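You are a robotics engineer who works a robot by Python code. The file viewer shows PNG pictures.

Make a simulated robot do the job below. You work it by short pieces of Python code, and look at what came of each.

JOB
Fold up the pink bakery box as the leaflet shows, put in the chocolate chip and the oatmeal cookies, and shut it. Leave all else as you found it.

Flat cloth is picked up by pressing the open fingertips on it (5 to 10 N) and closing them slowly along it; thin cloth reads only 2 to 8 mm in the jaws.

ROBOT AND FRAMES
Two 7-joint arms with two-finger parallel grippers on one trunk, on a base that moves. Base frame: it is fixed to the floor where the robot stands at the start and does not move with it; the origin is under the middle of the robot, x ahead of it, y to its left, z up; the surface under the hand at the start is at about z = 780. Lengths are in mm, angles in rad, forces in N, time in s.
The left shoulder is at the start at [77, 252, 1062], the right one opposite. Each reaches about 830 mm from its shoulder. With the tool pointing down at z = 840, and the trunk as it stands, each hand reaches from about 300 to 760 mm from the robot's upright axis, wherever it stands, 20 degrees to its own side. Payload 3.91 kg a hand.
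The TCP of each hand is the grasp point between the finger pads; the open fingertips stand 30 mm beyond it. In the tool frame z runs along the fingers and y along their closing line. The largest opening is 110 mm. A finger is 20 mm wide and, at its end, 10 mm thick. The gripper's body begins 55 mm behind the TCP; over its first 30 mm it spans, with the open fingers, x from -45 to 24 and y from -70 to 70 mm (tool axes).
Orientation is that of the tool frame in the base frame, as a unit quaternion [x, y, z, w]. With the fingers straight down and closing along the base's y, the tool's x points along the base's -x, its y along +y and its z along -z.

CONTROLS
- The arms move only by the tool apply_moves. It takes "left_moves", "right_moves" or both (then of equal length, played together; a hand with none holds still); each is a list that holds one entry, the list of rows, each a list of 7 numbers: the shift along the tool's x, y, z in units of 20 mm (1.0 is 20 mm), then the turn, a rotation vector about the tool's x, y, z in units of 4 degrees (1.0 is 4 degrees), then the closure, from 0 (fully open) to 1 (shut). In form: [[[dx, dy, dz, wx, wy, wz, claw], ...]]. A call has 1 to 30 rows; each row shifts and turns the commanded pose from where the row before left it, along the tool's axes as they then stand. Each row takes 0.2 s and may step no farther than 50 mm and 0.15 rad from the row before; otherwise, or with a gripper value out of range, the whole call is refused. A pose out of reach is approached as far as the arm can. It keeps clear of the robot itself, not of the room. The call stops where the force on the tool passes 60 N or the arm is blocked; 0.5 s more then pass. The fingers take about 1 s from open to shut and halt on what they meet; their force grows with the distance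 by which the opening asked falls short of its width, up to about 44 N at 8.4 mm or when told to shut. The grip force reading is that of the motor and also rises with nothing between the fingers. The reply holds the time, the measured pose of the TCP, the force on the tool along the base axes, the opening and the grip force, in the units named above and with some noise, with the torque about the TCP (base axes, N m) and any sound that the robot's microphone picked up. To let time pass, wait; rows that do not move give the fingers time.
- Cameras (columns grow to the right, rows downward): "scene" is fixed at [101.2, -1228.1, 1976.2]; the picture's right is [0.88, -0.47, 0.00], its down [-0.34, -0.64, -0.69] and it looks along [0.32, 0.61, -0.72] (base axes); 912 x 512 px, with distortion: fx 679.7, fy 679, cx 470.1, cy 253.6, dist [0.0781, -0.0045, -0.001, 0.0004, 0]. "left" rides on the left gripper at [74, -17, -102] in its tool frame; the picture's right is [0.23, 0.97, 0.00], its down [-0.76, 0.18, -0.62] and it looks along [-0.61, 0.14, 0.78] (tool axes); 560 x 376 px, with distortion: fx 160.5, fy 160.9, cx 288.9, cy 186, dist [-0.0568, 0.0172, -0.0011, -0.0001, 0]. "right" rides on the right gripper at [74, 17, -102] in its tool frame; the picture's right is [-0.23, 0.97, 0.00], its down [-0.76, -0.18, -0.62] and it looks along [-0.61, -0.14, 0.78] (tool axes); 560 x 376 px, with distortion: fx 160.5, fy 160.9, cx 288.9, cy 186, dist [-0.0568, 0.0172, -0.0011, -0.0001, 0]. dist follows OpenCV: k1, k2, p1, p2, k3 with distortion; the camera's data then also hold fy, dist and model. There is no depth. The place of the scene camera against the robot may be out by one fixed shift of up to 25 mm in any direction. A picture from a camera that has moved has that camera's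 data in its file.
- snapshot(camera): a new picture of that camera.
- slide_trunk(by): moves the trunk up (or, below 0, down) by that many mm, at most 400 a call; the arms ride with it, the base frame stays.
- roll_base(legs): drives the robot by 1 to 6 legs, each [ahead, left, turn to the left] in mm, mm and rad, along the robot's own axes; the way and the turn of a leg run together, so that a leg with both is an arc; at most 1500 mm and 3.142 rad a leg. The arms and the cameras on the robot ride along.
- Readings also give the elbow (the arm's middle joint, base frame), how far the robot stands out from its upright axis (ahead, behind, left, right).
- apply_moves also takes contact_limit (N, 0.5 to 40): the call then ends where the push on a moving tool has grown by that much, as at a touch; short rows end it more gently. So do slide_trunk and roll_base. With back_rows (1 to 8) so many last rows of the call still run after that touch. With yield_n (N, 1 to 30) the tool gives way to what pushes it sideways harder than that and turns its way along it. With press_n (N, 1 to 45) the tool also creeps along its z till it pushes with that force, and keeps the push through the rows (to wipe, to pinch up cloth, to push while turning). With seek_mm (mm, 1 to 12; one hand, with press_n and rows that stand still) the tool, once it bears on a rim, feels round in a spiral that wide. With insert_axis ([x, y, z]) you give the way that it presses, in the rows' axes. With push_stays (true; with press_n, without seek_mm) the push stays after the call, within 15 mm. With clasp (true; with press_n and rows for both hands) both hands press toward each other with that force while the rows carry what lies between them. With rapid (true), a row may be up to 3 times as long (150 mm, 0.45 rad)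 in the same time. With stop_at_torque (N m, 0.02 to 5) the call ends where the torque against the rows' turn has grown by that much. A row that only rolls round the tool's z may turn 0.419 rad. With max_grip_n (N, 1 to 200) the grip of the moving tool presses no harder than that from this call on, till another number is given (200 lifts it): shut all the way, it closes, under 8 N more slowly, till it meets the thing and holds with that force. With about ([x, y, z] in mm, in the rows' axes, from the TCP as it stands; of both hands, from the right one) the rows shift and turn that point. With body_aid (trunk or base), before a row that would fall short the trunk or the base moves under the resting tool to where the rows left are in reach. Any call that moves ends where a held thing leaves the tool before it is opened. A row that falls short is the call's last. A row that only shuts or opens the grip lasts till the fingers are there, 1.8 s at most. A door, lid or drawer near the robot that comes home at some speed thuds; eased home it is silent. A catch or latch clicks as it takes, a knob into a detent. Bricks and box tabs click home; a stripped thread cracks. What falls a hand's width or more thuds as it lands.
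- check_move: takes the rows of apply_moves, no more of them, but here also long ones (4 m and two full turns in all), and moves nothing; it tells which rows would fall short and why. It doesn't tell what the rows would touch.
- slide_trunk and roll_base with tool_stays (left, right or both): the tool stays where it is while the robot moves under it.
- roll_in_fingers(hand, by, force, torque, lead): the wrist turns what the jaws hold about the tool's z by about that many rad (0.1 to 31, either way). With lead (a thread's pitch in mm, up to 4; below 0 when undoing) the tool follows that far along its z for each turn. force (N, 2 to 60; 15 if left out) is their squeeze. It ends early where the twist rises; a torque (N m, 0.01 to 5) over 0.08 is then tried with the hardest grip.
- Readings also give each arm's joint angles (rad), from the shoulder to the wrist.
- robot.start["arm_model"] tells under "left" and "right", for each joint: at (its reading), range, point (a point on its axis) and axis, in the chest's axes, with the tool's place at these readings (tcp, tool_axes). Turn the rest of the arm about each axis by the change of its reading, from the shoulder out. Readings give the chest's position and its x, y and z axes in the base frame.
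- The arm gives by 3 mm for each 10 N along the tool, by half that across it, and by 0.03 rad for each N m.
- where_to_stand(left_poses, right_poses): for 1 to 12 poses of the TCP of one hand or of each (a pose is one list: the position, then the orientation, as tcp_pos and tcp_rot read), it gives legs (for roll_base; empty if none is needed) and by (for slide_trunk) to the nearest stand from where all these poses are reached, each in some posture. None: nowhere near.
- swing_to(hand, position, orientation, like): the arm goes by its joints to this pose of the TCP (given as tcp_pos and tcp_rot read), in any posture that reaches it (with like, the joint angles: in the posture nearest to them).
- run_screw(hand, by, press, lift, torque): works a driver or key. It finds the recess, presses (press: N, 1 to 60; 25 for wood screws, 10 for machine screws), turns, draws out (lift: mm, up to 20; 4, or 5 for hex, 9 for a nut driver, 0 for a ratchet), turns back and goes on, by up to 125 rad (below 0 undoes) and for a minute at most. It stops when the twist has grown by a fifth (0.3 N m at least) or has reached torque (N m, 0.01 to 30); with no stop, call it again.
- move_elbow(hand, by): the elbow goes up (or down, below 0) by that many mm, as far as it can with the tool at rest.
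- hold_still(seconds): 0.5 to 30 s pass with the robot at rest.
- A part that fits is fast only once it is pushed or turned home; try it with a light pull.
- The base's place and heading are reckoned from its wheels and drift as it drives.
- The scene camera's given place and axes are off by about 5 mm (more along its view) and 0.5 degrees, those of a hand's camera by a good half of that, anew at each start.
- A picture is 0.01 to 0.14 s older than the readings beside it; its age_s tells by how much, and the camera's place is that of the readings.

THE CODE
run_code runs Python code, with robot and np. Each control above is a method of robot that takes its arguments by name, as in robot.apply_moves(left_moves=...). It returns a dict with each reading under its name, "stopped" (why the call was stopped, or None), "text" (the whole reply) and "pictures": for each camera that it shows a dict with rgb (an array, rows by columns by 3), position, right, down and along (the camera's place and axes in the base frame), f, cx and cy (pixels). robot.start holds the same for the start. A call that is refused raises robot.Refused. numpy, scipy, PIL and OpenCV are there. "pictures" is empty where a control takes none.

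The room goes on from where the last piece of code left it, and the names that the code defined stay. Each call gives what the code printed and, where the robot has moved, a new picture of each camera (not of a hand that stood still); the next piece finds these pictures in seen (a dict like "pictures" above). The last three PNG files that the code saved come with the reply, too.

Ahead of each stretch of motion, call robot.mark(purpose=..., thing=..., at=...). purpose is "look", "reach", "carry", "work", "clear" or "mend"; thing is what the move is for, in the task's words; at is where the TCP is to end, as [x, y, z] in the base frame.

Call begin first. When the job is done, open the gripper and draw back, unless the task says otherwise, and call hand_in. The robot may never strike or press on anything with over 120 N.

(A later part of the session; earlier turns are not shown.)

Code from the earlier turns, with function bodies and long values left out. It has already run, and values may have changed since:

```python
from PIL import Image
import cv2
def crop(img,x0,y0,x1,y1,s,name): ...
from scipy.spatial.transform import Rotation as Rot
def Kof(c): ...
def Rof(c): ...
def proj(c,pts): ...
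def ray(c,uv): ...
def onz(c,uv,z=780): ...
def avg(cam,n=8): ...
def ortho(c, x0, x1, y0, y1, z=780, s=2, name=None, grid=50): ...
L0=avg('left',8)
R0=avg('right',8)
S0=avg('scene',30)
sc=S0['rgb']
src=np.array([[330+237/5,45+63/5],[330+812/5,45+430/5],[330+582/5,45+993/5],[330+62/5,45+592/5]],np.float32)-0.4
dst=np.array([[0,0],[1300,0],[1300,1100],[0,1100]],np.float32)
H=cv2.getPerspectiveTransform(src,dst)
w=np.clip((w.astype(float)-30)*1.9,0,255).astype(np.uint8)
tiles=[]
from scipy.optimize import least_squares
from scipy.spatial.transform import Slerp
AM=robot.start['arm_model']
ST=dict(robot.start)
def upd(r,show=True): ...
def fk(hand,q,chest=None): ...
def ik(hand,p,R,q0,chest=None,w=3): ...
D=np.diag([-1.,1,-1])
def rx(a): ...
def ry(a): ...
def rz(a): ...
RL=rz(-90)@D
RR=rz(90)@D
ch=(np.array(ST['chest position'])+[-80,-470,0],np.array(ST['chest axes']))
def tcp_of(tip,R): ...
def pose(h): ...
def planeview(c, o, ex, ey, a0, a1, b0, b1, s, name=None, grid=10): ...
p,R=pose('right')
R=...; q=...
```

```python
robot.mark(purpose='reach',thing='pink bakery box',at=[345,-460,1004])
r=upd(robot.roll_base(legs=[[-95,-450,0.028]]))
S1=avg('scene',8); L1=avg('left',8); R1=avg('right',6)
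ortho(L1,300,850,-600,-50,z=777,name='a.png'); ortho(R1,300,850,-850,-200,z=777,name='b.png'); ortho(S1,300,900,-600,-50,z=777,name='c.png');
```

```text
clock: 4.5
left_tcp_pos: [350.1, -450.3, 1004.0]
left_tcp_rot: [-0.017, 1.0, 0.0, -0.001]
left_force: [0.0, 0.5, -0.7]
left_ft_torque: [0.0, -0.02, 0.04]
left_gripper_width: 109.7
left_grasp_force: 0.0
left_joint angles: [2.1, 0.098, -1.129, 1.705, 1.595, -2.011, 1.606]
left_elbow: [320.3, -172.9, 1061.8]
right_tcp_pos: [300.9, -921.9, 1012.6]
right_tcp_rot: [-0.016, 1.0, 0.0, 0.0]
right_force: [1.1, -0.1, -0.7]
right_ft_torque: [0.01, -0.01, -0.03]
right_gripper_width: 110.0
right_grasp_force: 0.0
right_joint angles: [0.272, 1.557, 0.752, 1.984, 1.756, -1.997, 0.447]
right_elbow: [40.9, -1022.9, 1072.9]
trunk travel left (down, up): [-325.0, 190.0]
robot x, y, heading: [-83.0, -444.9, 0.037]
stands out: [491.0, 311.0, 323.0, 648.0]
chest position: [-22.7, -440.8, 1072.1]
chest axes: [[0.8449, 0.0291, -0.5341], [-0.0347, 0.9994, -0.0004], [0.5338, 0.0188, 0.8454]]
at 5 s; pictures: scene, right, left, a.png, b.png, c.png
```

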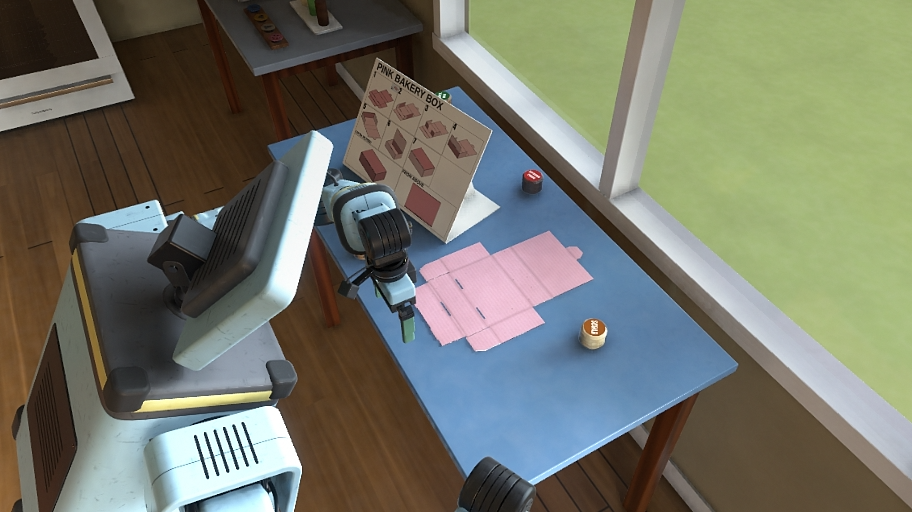

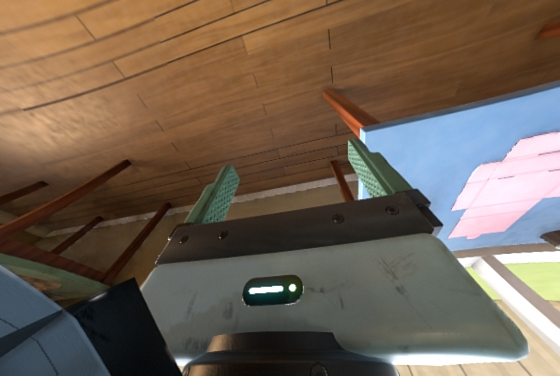

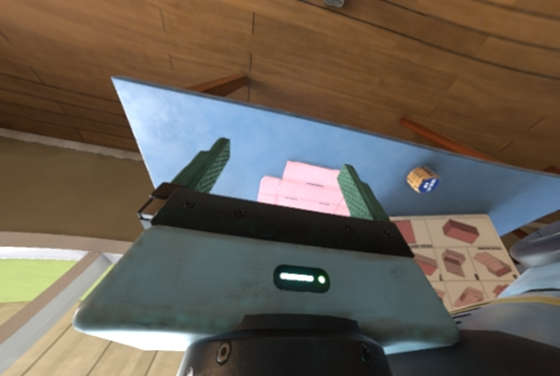

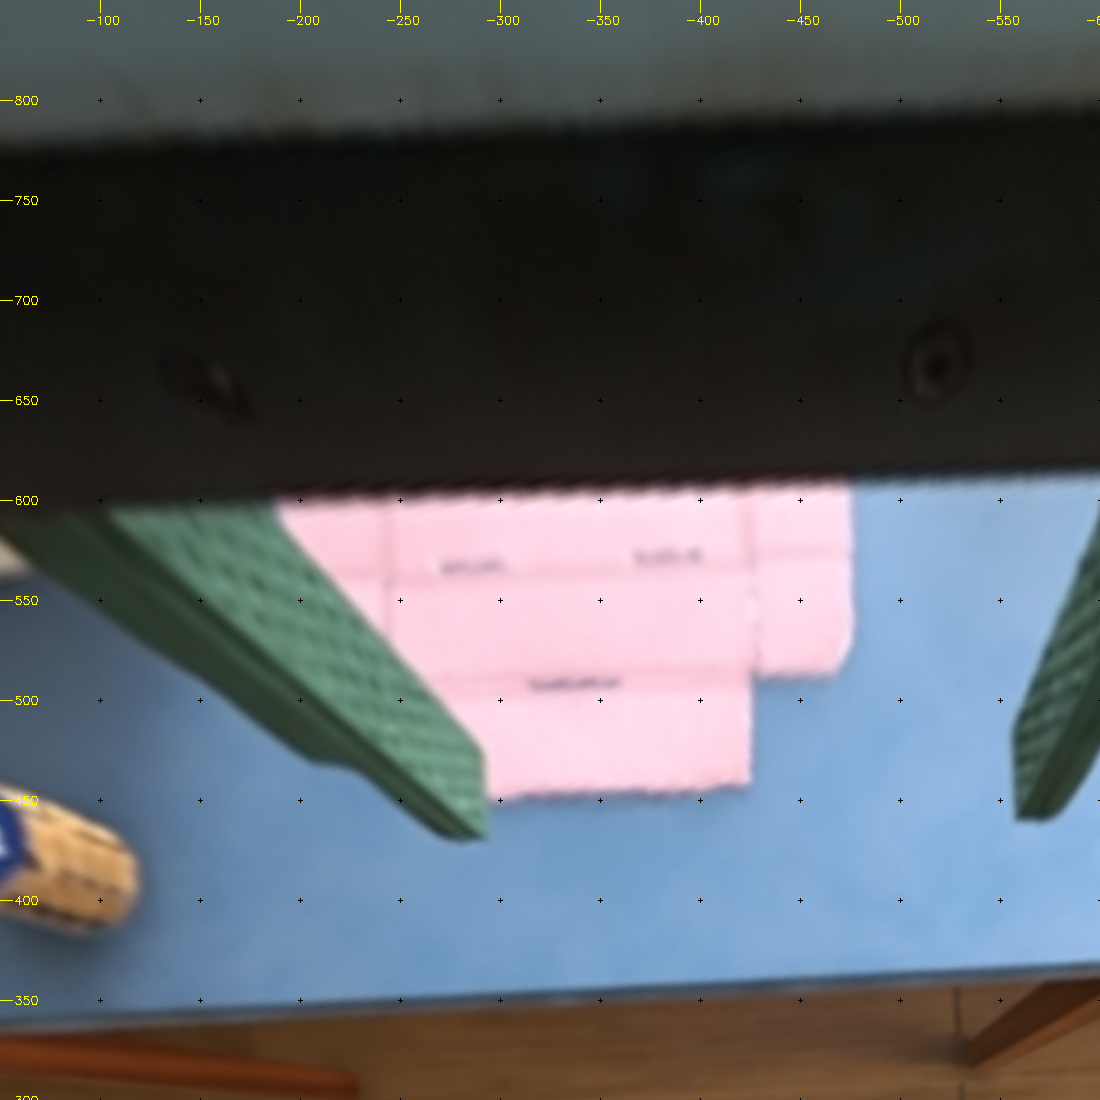

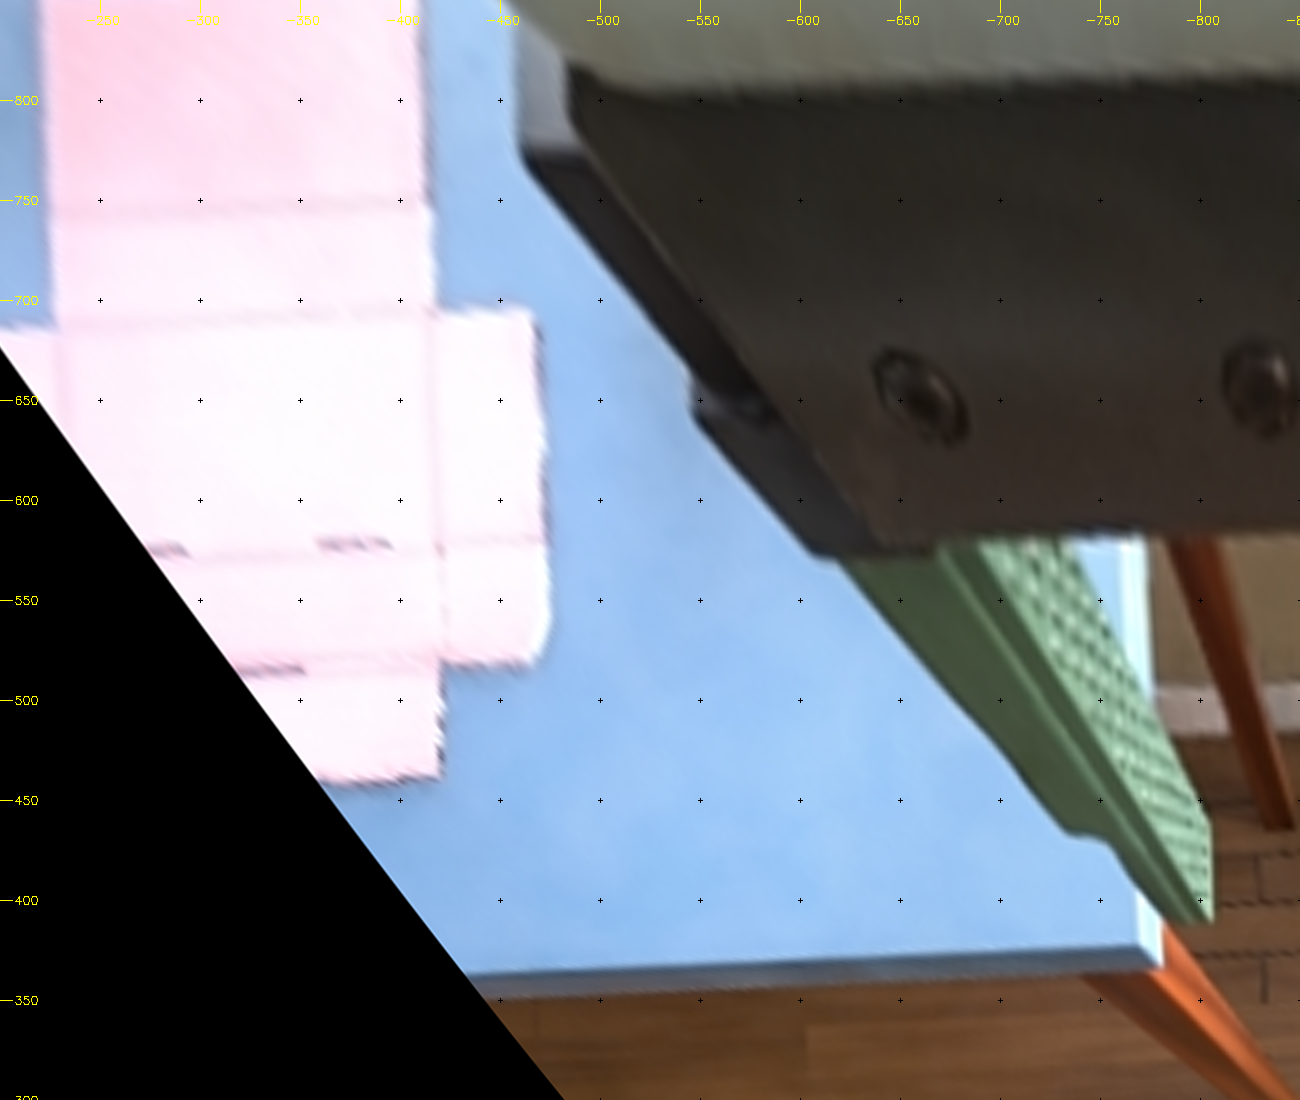

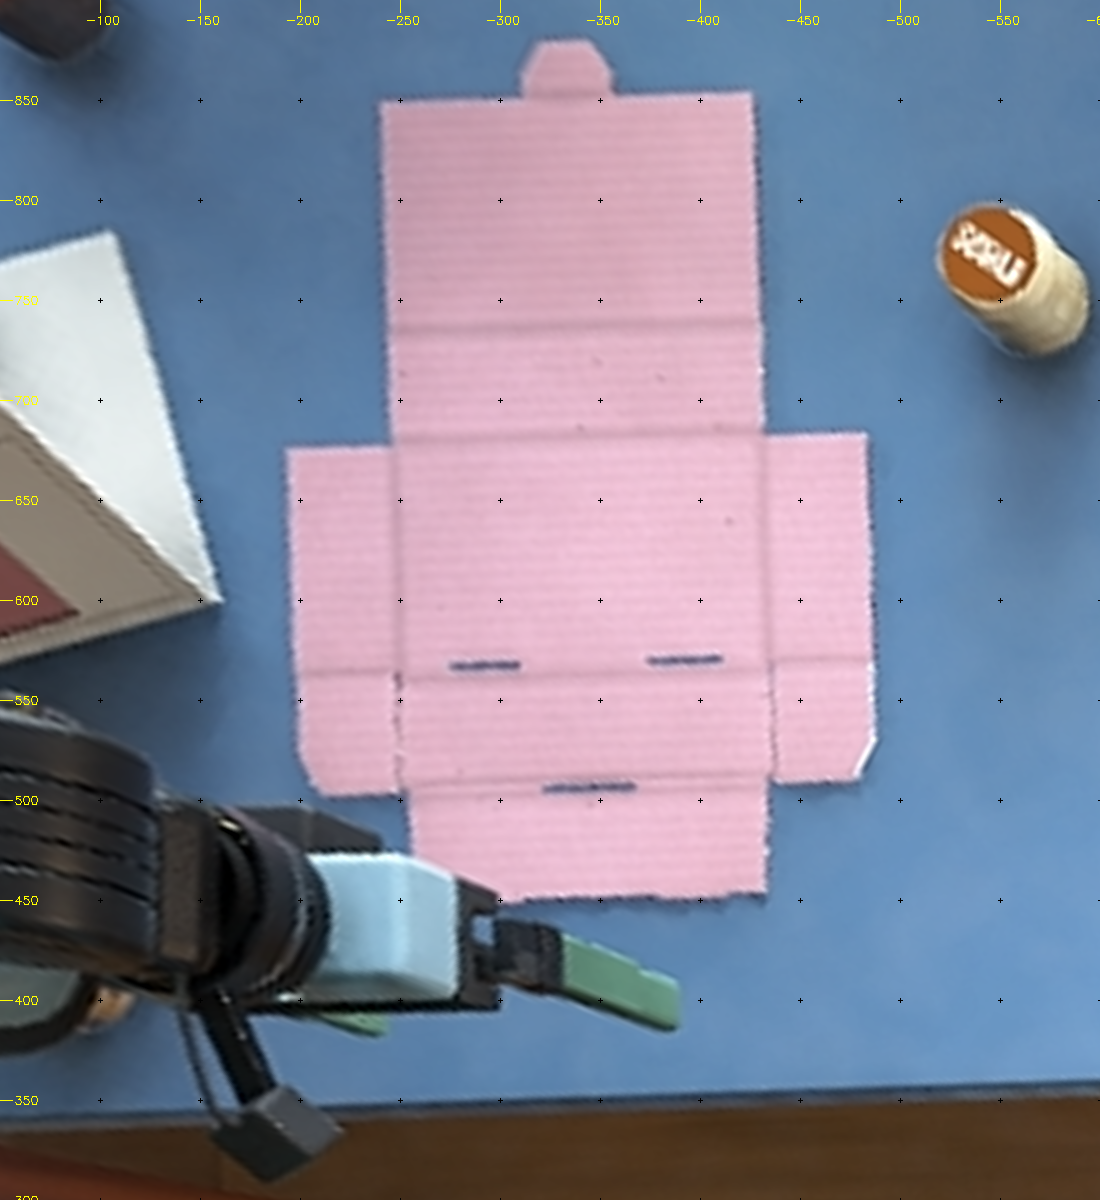

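```python
from scipy.interpolate import PchipInterpolator, CubicSpline
from scipy.spatial.transform import RotationSpline
CLAW={'left':0.,'right':0.}
def cl(w): return float(np.clip(1-w/110,0,1))
def path(h,wps,n=None,step=40,ang=0.13,start=None,ease=True):
    # wps: (tcp,R,claw); smooth path from the present pose
    p0,R0_=start if start is not None else pose(h)
    ps=[p0]+[np.array(w[0],float) for w in wps]; Rs=[R0_]+[w[1] for w in wps]; cs=[CLAW[h]]+[w[2] for w in wps]
    d=[max(np.linalg.norm(ps[i+1]-ps[i])/step,Rot.from_matrix(Rs[i].T@Rs[i+1]).magnitude()/ang,1e-3) for i in range(len(wps))]
    t=np.r_[0,np.cumsum(d)]
    if n is None: n=max(2,int(np.ceil(t[-1]*(1.25 if ease else 1))))
    s=np.arange(1,n+1)/n
    if ease: s=0.55*s+0.45*(3*s*s-2*s**3)
    s=np.clip(s*t[-1],0,t[-1])
    P_=PchipInterpolator(t,np.array(ps))(s); Q=Slerp(t,Rot.from_matrix(np.array(Rs)))(s).as_matrix(); C=np.interp(s,t,cs)
    return [(P_[i],Q[i],float(C[i])) for i in range(n)]
def rows_of(h,pa,start=None):
    p,R=start if start is not None else pose(h); out=[]
    for p1,R1_,c in pa:
        out.append([float(x) for x in np.r_[R.T@(p1-p)/20,np.degrees(Rot.from_matrix(R.T@R1_).as_rotvec())/4,c]]); p,R=np.array(p1),R1_
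    return out
CMD={}
def mk(left,right,starts):
    a={}; n=max(len(x) for x in(left,right) if x)
    for h,pa in(('left',left),('right',right)):
        if pa:
            pa=list(pa)+[pa[-1]]*(n-len(pa)); a[h+'_moves']=[rows_of(h,pa,starts.get(h))]
    return a
def brief(r):
    print('t',r.get('clock'),'stopped:',r['stopped'])
    for h in('left','right'):
        p,R=pose(h); print(' ',h,'tcp',p,'tip',p+30*R[:,2],'z',R[:,2],'F',ST[h+'_force'],'T',ST[h+'_ft_torque'],'w',ST[h+'_gripper_width'],'g',ST[h+'_grasp_force'])
    for ln in r['text'].split('\n'):
        k=ln.split(':')[0]
        if k not in robot.start: print('  >',ln)
def go(left=None,right=None,starts={},**kw):
    r=robot.apply_moves(**mk(left,right,starts),**kw); upd(r,False)
    for h,pa in(('left',left),('right',right)):
        if pa: CLAW[h]=pa[-1][2]; CMD[h]=(np.array(pa[-1][0]),pa[-1][1])
    brief(r); return r
def chk(left=None,right=None,starts={}):
    r=robot.check_move(**mk(left,right,starts)); print(r['text']); return r
def quat(R): return [float(x) for x in Rot.from_matrix(R).as_quat()]
def mark(purpose,thing,at): robot.mark(purpose=purpose,thing=thing,at=[round(float(x),1) for x in at])
Y=rz(1.9)
Rl=Y@rx(-30)@RL
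pl=path('left',[(tcp_of([335,-300,840],Rl),Rl,1.0)])
print(len(pl)); chk(left=pl)
Rr=Y@rx(12)@RR
pr=tcp_of([638,-378,835],Rr)
q,e=ik('right',pr,Rr,np.array([1.9,0.2,-1.25,0.9,1.45,-1.6,-1.0]));print(q,e)
q2,e=ik('right',pr-[0,0,60],Rr,q);print(q2,e)
```

```text
16
every row is in reach
[ 2.08 -0.28 -1.25  0.19  1.41 -1.37 -1.12] 35.115955219923066
[ 1.99 -0.28 -1.27  0.19  1.39 -1.28 -1.13] 38.043153487248155
at 5 s; pictures: scene
```

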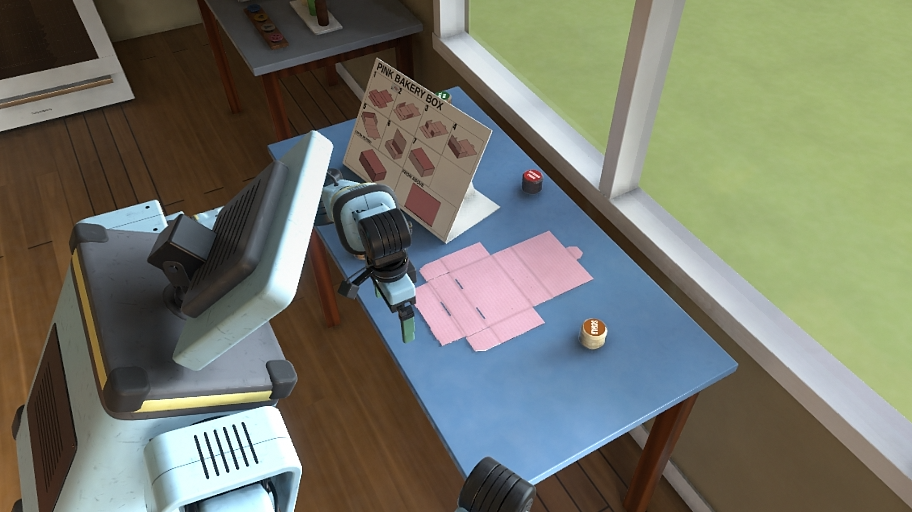

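```python
pl=path('left',[(tcp_of([280,-300,845],Rl),Rl,1.0)])
c=chk(left=pl)
Rr=Y@rx(15)@RR
pr=tcp_of([568,-385,830],Rr)
q,e=ik('right',pr,Rr,np.array([1.9,0.2,-1.25,0.9,1.45,-1.6,-1.0]));print(q,e)
if 'every row' in c['text'] and e<1:
    mark('reach','left side wall of the box',pl[-1][0]); go(left=pl)
    mark('reach','pink bakery box',pr+[60,2,0])
    r=robot.swing_to(hand='right',position=list(map(float,pr)),orientation=quat(Rr),like=list(map(float,q))); upd(r,False); brief(r)
    r=upd(robot.roll_base(legs=[[60,0,0]]))
    L2=avg('left',4); R2=avg('right',4)
    ortho(L2,300,850,-600,-100,z=781,name='a.png'); ortho(R2,300,850,-600,-100,z=781,name='b.png')
```

```text
every row is in reach
[ 1.98 -0.05 -1.24  0.72  1.41 -1.5  -0.83] 0.032003730333701234
t 8.1 stopped: None
  left tcp [ 277.7 -283.3  872. ] tip [ 278.41 -298.4   846.09] z [ 0.02 -0.5  -0.86] F [-1.0, -0.2, 1.3] T [0.01, 0.02, -0.01] w 0.0 g 33.9
  right tcp [ 300.6 -922.4 1012.6] tip [ 300.6 -922.4  982.6] z [ 0.  0. -1.] F [-0.7, -0.8, 0.6] T [-0.01, 0.02, 0.02] w 110.0 g 0.1
  > left joints allow a turn about the tool's z of: [2.618, -3.142]
t 12.8 stopped: None
  left tcp [ 277.9 -283.5  871.9] tip [ 278.55 -298.45  845.9 ] z [ 0.02 -0.5  -0.87] F [0.1, -0.4, 0.2] T [0.02, -0.01, -0.03] w 0.0 g 33.8
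  right tcp [ 567.9 -393.3  859.8] tip [ 567.64 -385.52  830.83] z [-0.01  0.26 -0.97] F [-0.2, 0.6, -0.5] T [-0.01, -0.03, -0.04] w 110.0 g 0.0
clock: 14.3
left_tcp_pos: [337.1, -282.1, 872.8]
left_tcp_rot: [0.671, 0.695, -0.179, 0.187]
left_force: [-0.4, 0.4, 0.0]
left_ft_torque: [0.01, -0.02, -0.03]
left_gripper_width: 0.0
left_grasp_force: 34.0
left_joint angles: [1.728, 1.054, -1.216, 2.396, 1.576, -1.206, -0.288]
left_elbow: [212.7, 96.1, 996.1]
right_tcp_pos: [625.5, -392.2, 858.4]
right_tcp_rot: [0.711, -0.691, -0.095, -0.092]
right_force: [0.2, -0.3, 0.0]
right_ft_torque: [-0.01, -0.02, -0.02]
right_gripper_width: 110.0
right_grasp_force: 0.1
right_joint angles: [1.998, -0.047, -1.29, 0.73, 1.459, -1.478, -0.824]
right_elbow: [393.9, -638.0, 1026.4]
trunk travel left (down, up): [-324.0, 190.0]
robot x, y, heading: [-21.6, -442.3, 0.035]
stands out: [721.0, 312.0, 597.0, 310.0]
chest position: [36.9, -440.5, 1072.9]
chest axes: [[0.8452, 0.0279, -0.5338], [-0.0329, 0.9995, 0.0], [0.5335, 0.0176, 0.8456]]
at 14 s; pictures: scene, right, left, a.png, b.png
```

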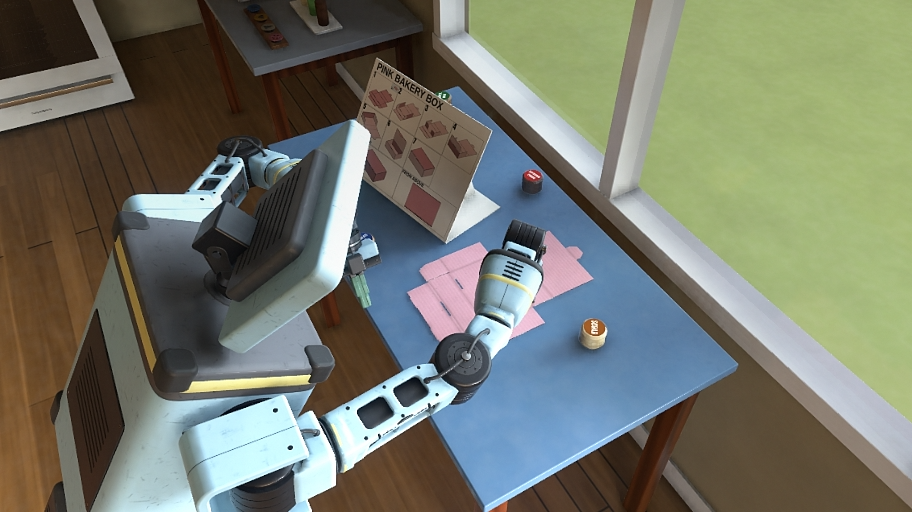

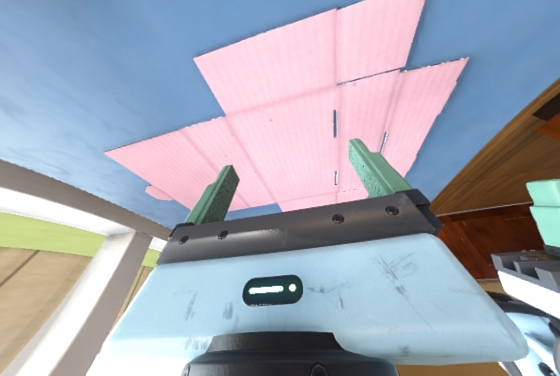

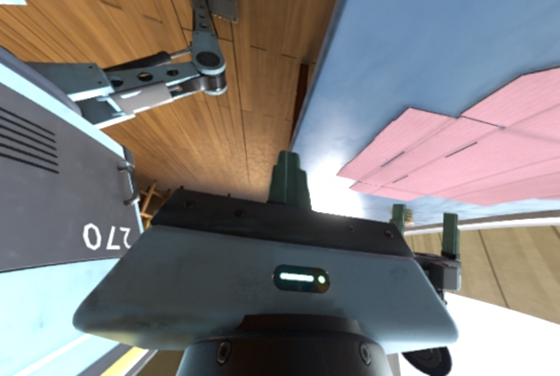

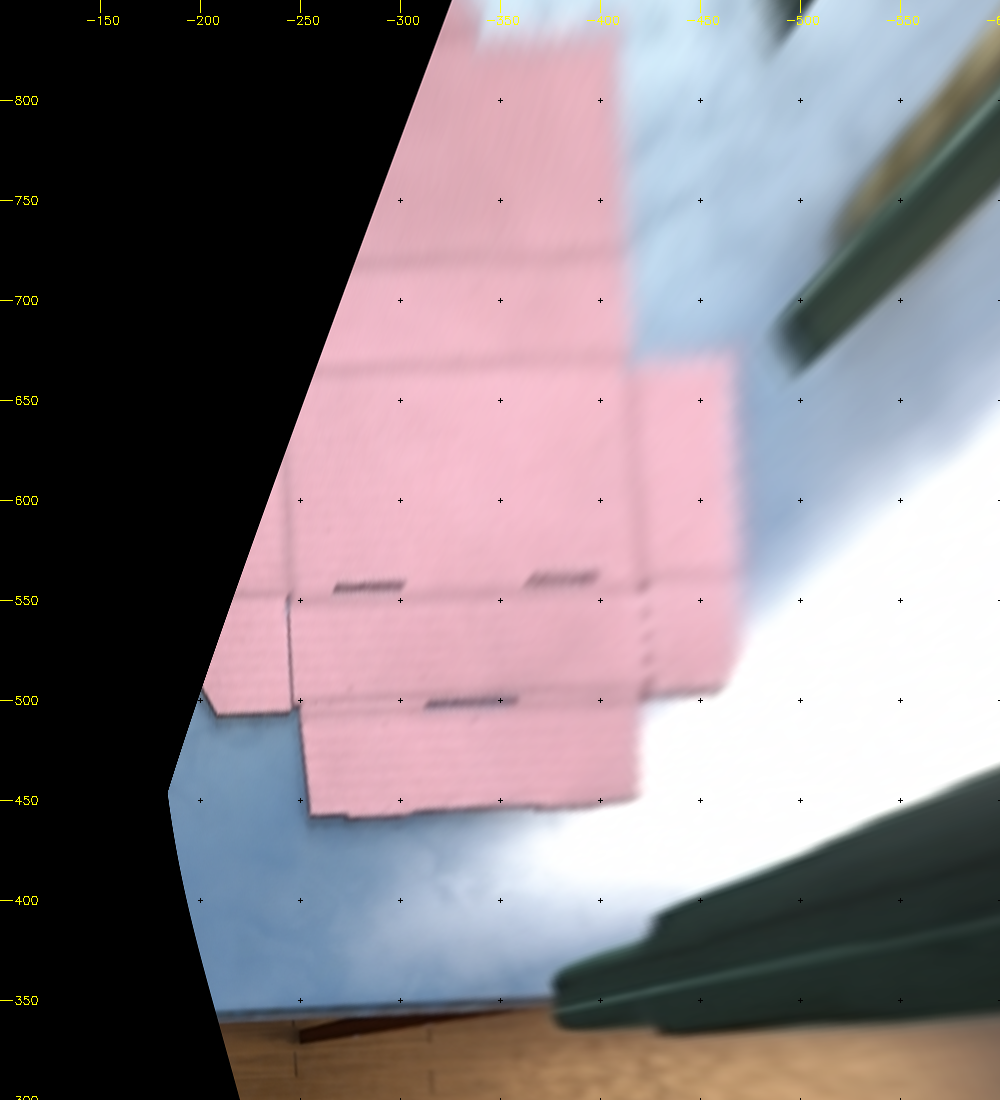

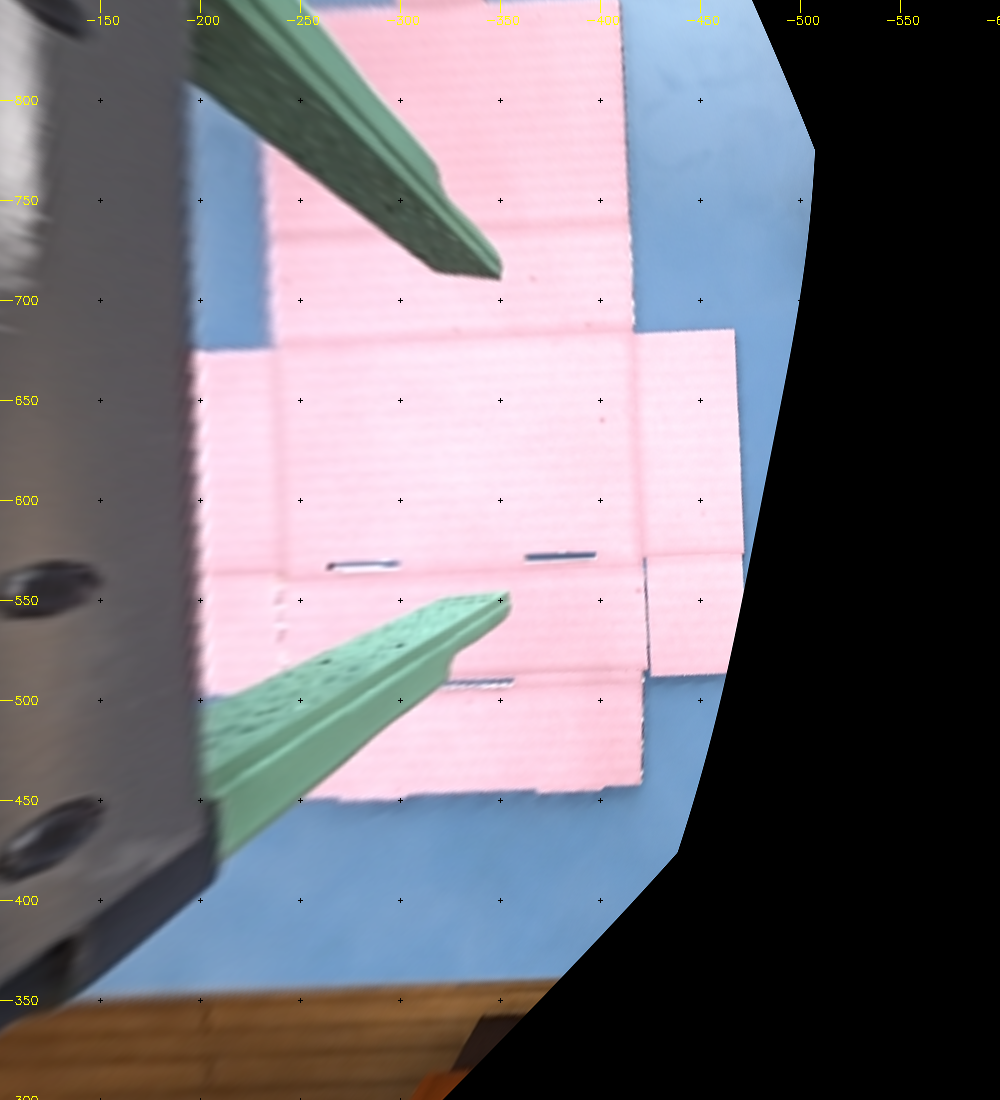

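```python
def line(h,p1,R1_=None,n=5,c=None,start=None):
    p0,R0_=start if start is not None else pose(h)
    return path(h,[(p1,R0_ if R1_ is None else R1_,CLAW[h] if c is None else c)],n=n,start=(p0,R0_),ease=False)
mark('reach','pink bakery box',tcp_of([636,-374,783],Rr))
go(right=path('right',[(tcp_of([636,-374,795],Rr),Rr,cl(40))],n=4))
go(right=line('right',tcp_of([636,-374,773],Rr),Rr,n=11),contact_limit=5)
```

```text
t 15.5 stopped: None
  left tcp [ 337.6 -282.9  871. ] tip [ 338.19 -297.89  845.02] z [ 0.02 -0.5  -0.87] F [0.7, 0.3, -0.3] T [0.0, 0.07, 0.02] w 0.0 g 33.8
  right tcp [ 638.  -380.9  823.1] tip [ 637.67 -373.04  794.15] z [-0.01  0.26 -0.96] F [-0.3, -0.7, 1.2] T [-0.01, -0.01, 0.0] w 39.9 g 0.1
  > right joints allow a turn about the tool's z of: [4.014, -1.92]
t 17.8 stopped: stopped in row 9 (right hand): the force on the tool changed by as much as was asked; the commanded pose now lies on the row's line, as far along as the tool got
  left tcp [ 337.4 -282.7  870.9] tip [ 337.99 -297.69  844.92] z [ 0.02 -0.5  -0.87] F [0.2, 0.2, -0.5] T [-0.02, -0.03, -0.01] w 0.0 g 34.3
  right tcp [ 636.2 -382.6  813. ] tip [ 636.09 -374.9   784.  ] z [-0.    0.26 -0.97] F [0.1, -0.5, 0.1] T [0.02, 0.0, -0.02] w 39.9 g 0.1
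  > right joints allow a turn about the tool's z of: [4.014, -1.92]
  > stopped in row 9 (right hand): the force on the tool changed by as much as was asked; the commanded pose now lies on the row's line, as far along as the tool got
at 18 s; pictures: scene, right
```

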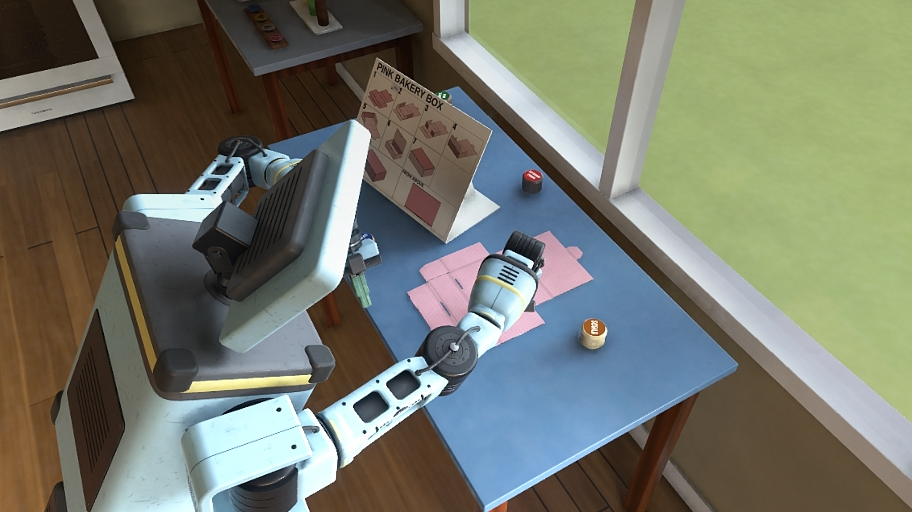

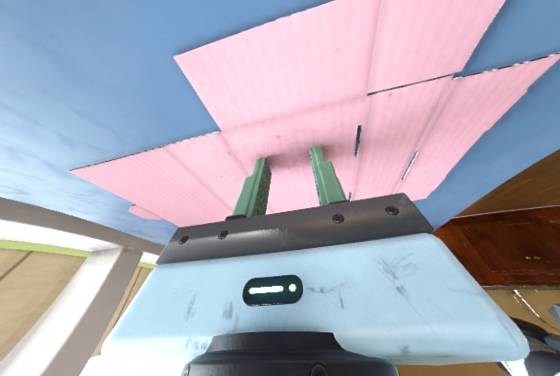

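```python
R3=avg('right',6); L3=avg('left',6); P3={h:pose(h) for h in('left','right')}
p,R=pose('right'); tgt=p+[-222,-128,0]
mark('carry','pink bakery box',tgt)
go(right=path('right',[(tgt,R,cl(40))],n=20),press_n=7,push_stays=True)
L4=avg('left',4); R4=avg('right',4); P4={h:pose(h) for h in('left','right')}
ortho(L4,200,600,-650,-250,z=781.5,s=2.5,name='a.png'); ortho(R4,200,600,-650,-250,z=781.5,s=2.5,name='b.png');
```

```text
t 22.2 stopped: None
  left tcp [ 337.4 -282.6  871. ] tip [ 337.99 -297.59  845.02] z [ 0.02 -0.5  -0.87] F [-0.4, 0.7, 0.2] T [-0.01, 0.03, 0.02] w 0.0 g 34.2
  right tcp [ 415.  -508.4  812.2] tip [ 414.94 -500.58  783.24] z [-0.    0.26 -0.97] F [2.9, 0.3, 9.2] T [0.05, 0.12, -0.02] w 39.8 g 0.0
  > right_still pressing with: 7
  > right joints allow a turn about the tool's z of: [3.316, -2.793]
at 22 s; pictures: scene, right, a.png, b.png
```

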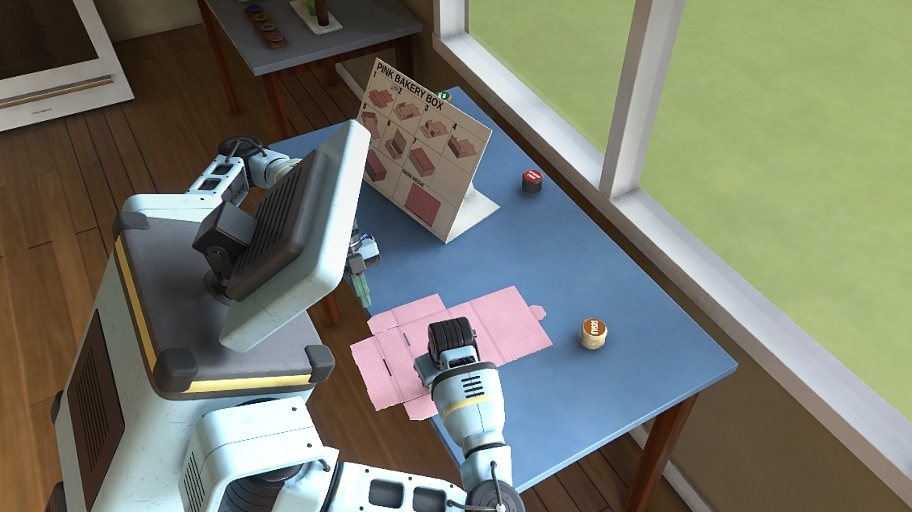

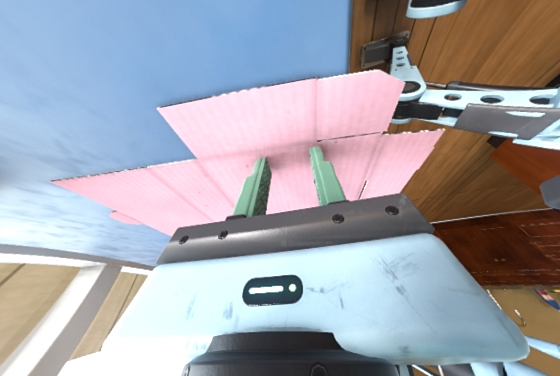

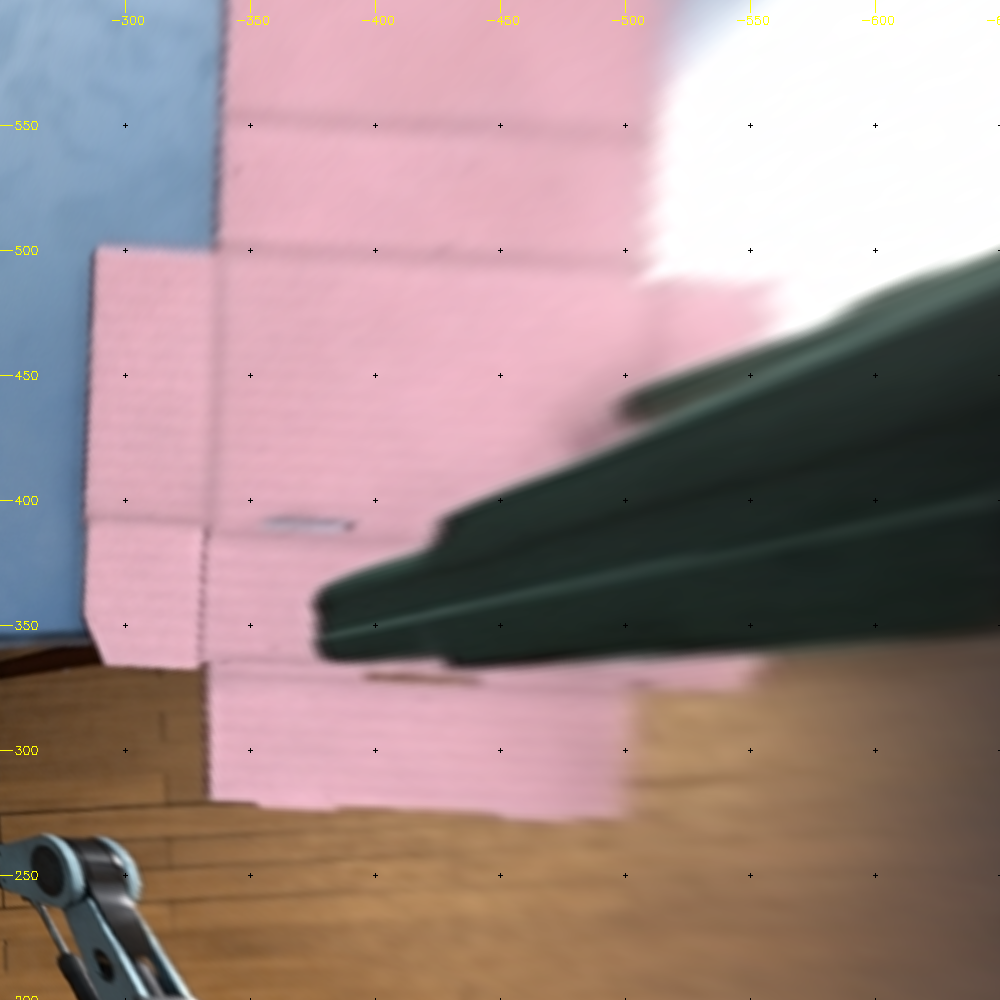

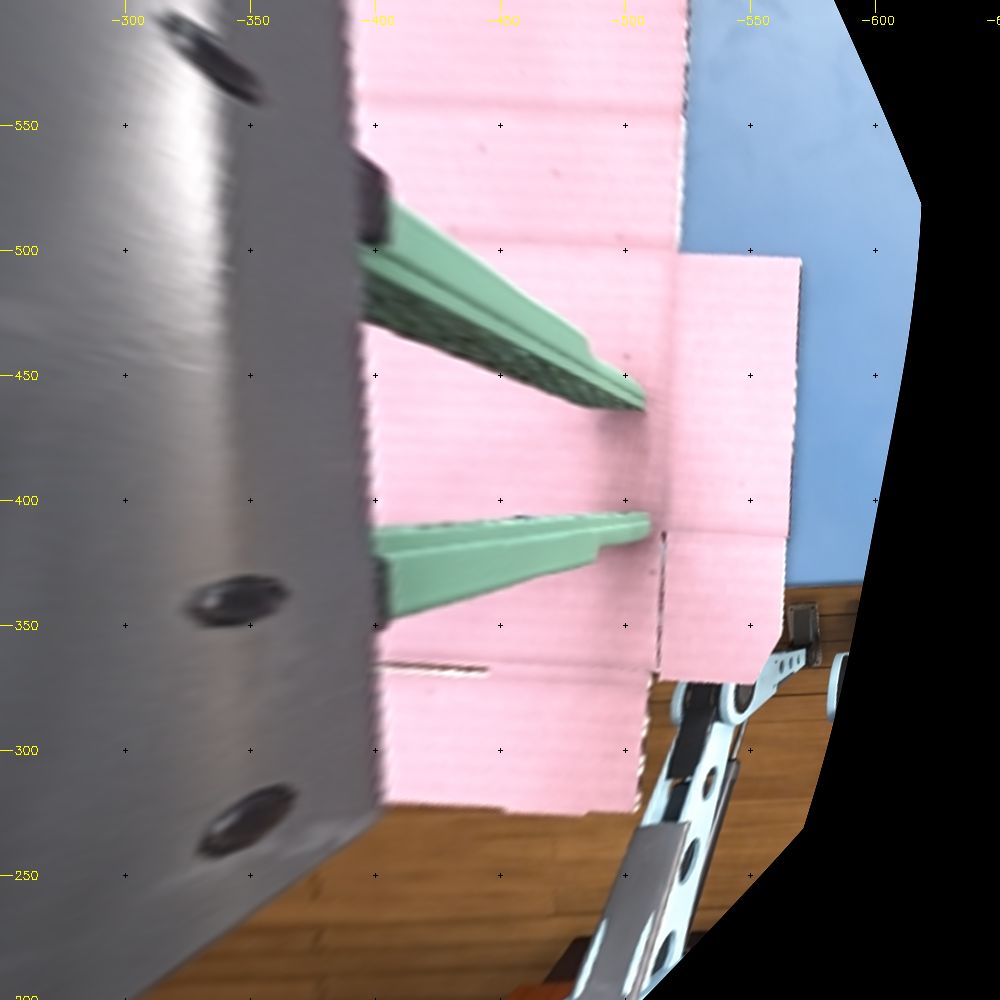

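```python
p,R=pose('right')
Ra=rz(-2.5)@rx(15)@RR
pa=tcp_of([458,-467,783.8],Ra)
mark('mend','pink bakery box',pa)
go(right=path('right',[(p+[6,4,8],R,cl(40)),(pa+[-5,-4,8],Ra,cl(40)),(pa,Ra,cl(40))],n=7))
p,R=pose('right')
Rb=rz(1.8)@rx(15)@RR
pb=tcp_of([412,-498,783.6],Rb)
mark('carry','pink bakery box',pb)
go(right=[(p,R,cl(40))]*3+path('right',[(pb,Rb,cl(40))],n=12),press_n=10,push_stays=True)
L4=avg('left',4); R4=avg('right',4); P4={h:pose(h) for h in('left','right')}
ortho(L4,200,600,-650,-250,z=781.5,s=2.5,name='a.png'); ortho(R4,200,600,-650,-250,z=781.5,s=2.5,name='b.png');
```

```text
t 23.9 stopped: None
  left tcp [ 337.9 -285.   870.6] tip [ 338.57 -299.99  844.62] z [ 0.02 -0.5  -0.87] F [0.7, 0.8, 0.0] T [-0.02, 0.01, 0.01] w 0.0 g 34.5
  right tcp [ 455.3 -475.5  813.3] tip [ 455.64 -467.93  784.27] z [ 0.01  0.25 -0.97] F [-1.3, -3.6, 10.8] T [-0.15, 0.04, 0.01] w 39.7 g 0.0
  > right joints allow a turn about the tool's z of: [3.491, -2.793]
t 27.4 stopped: None
  left tcp [ 339.1 -283.6  872.4] tip [ 339.69 -298.59  846.42] z [ 0.02 -0.5  -0.87] F [0.0, -0.3, 0.2] T [-0.05, 0.0, 0.0] w 0.0 g 34.3
  right tcp [ 415.8 -501.9  813.4] tip [ 415.66 -493.79  784.52] z [-0.    0.27 -0.96] F [3.6, 3.5, 11.6] T [0.06, 0.0, -0.01] w 39.8 g 0.0
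  > right_still pressing with: 10
  > right joints allow a turn about the tool's z of: [3.316, -2.793]
at 27 s; pictures: scene, right, a.png, b.png
```

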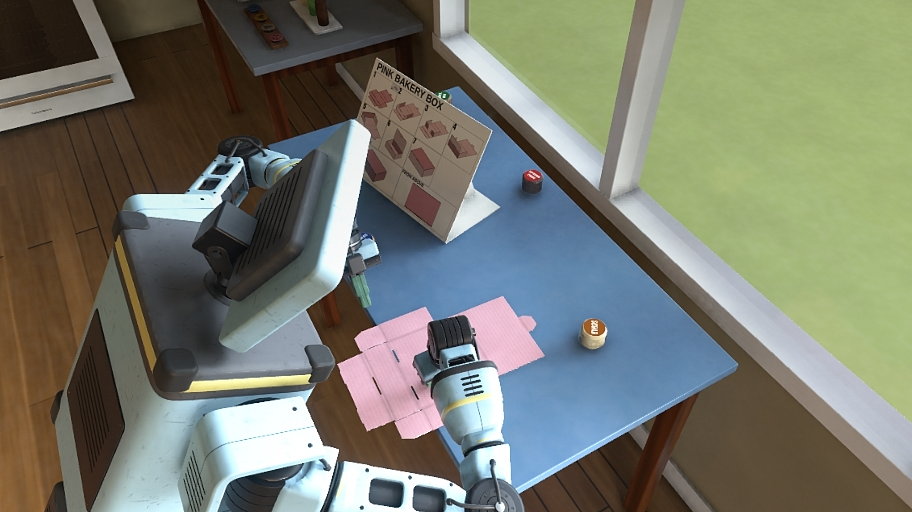

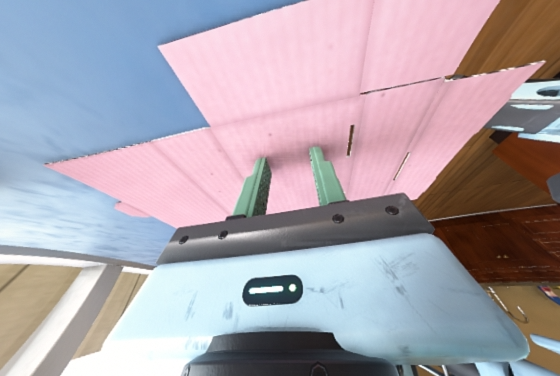

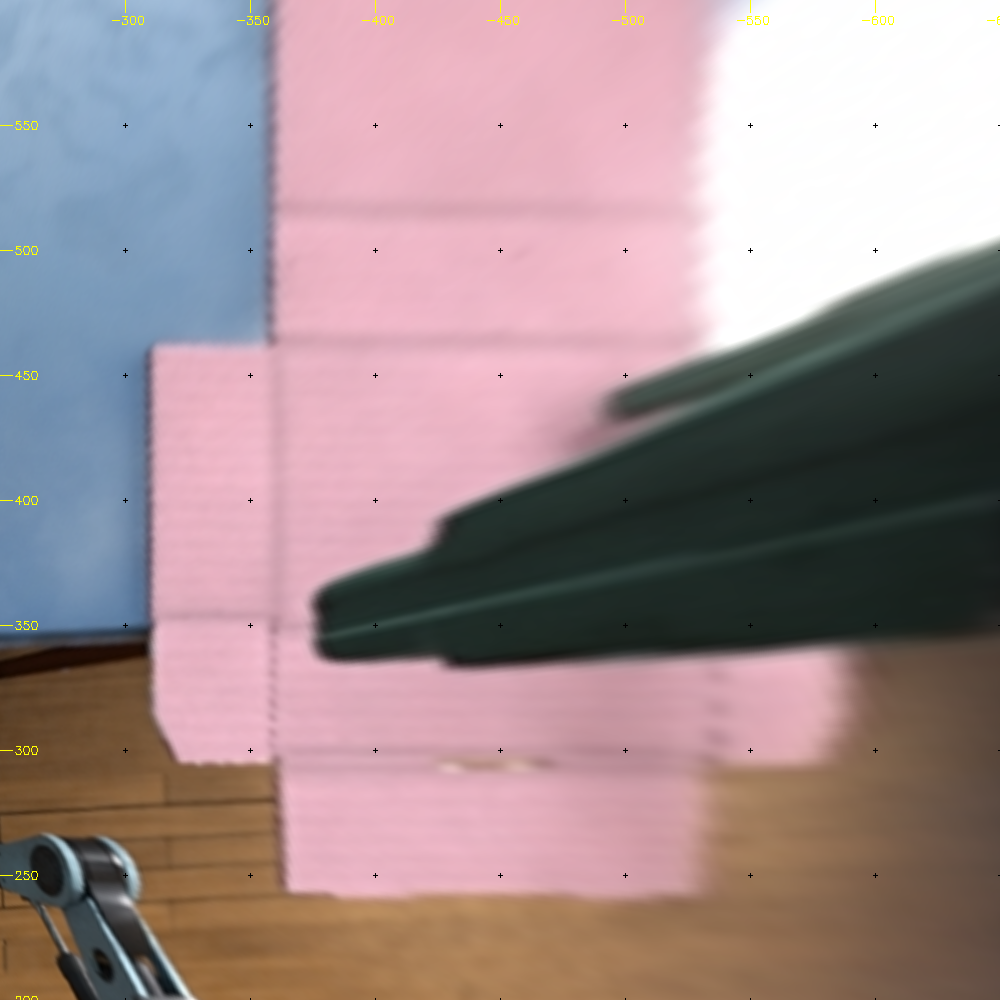

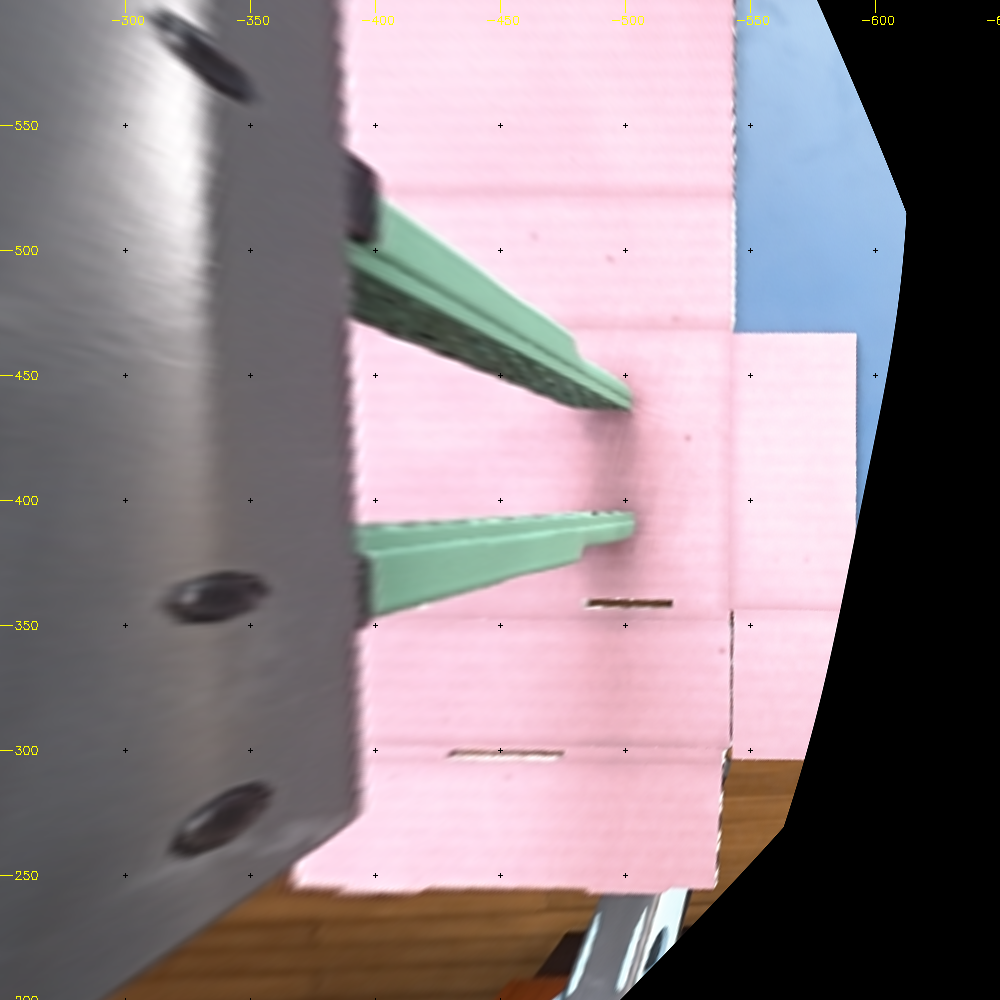

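```python
p0l=np.array(robot.start['left_tcp_pos']);R0l=Rot.from_quat(robot.start['left_tcp_rot']).as_matrix()
def toolcam(h,rgb):
    s=-1 if h=='left' else 1
    c=dict(L0); c['rgb']=rgb; c['position']=np.array([74.,17*s,-102]); return c
# camera mount in the tool frame, averaged over the readings
MOUNT={}
for h,cs in(('left',[(L3,P3),(L4,P4)]),('right',[(R3,P3),(R4,P4)])):
    ts=[];rs=[]
    for c,P_ in cs:
        p,R=P_[h]; ts.append(R.T@(c['position']-p)); rs.append(Rof(c)@R)
    c=robot.start['pictures'][h]; p=np.array(robot.start[h+'_tcp_pos']);R=Rot.from_quat(robot.start[h+'_tcp_rot']).as_matrix()
    ts.append(R.T@(c['position']-p)); rs.append(Rof(c)@R)
    print(h,np.array(ts)); MOUNT[h]=(np.mean(ts,0),Rot.from_matrix(np.array(rs)).mean().as_matrix()); print(np.round(MOUNT[h][1]*1000))
def toolcam(h,rgb):
    c=dict(L0); c['rgb']=rgb; c['position']=MOUNT[h][0]; c['right'],c['down'],c['along']=MOUNT[h][1]; return c
def br(x): return np.clip(255*(x/255.)**0.6,0,255).astype(np.uint8)
ims=[planeview(toolcam(h,br(c['rgb'])),[10,0,0],[0,1,0],[0,0,1],-80,80,-15,40,7) for h,c in(('left',L0),('left',L4))]
Image.fromarray(np.vstack(ims)).save('a.png')
ims=[planeview(toolcam(h,br(c['rgb'])),[10,0,0],[0,1,0],[0,0,1],-80,80,-15,40,7) for h,c in(('right',R0),('right',R4))]
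Image.fromarray(np.vstack(ims)).save('b.png')
```

```text
left [[  73.02  -17.12 -101.9 ]
 [  74.91  -18.78 -101.15]
 [  73.9   -18.1  -101.55]]
[[ 226.  974.   -1.]
 [-761.  177. -624.]
 [-608.  142.  781.]]
right [[  73.97   17.62 -103.56]
 [  74.01   17.74 -102.98]
 [  73.63   16.35 -103.2 ]]
[[-227.  974.    0.]
 [-762. -177. -623.]
 [-606. -141.  783.]]
at 27 s; pictures: a.png, b.png
```

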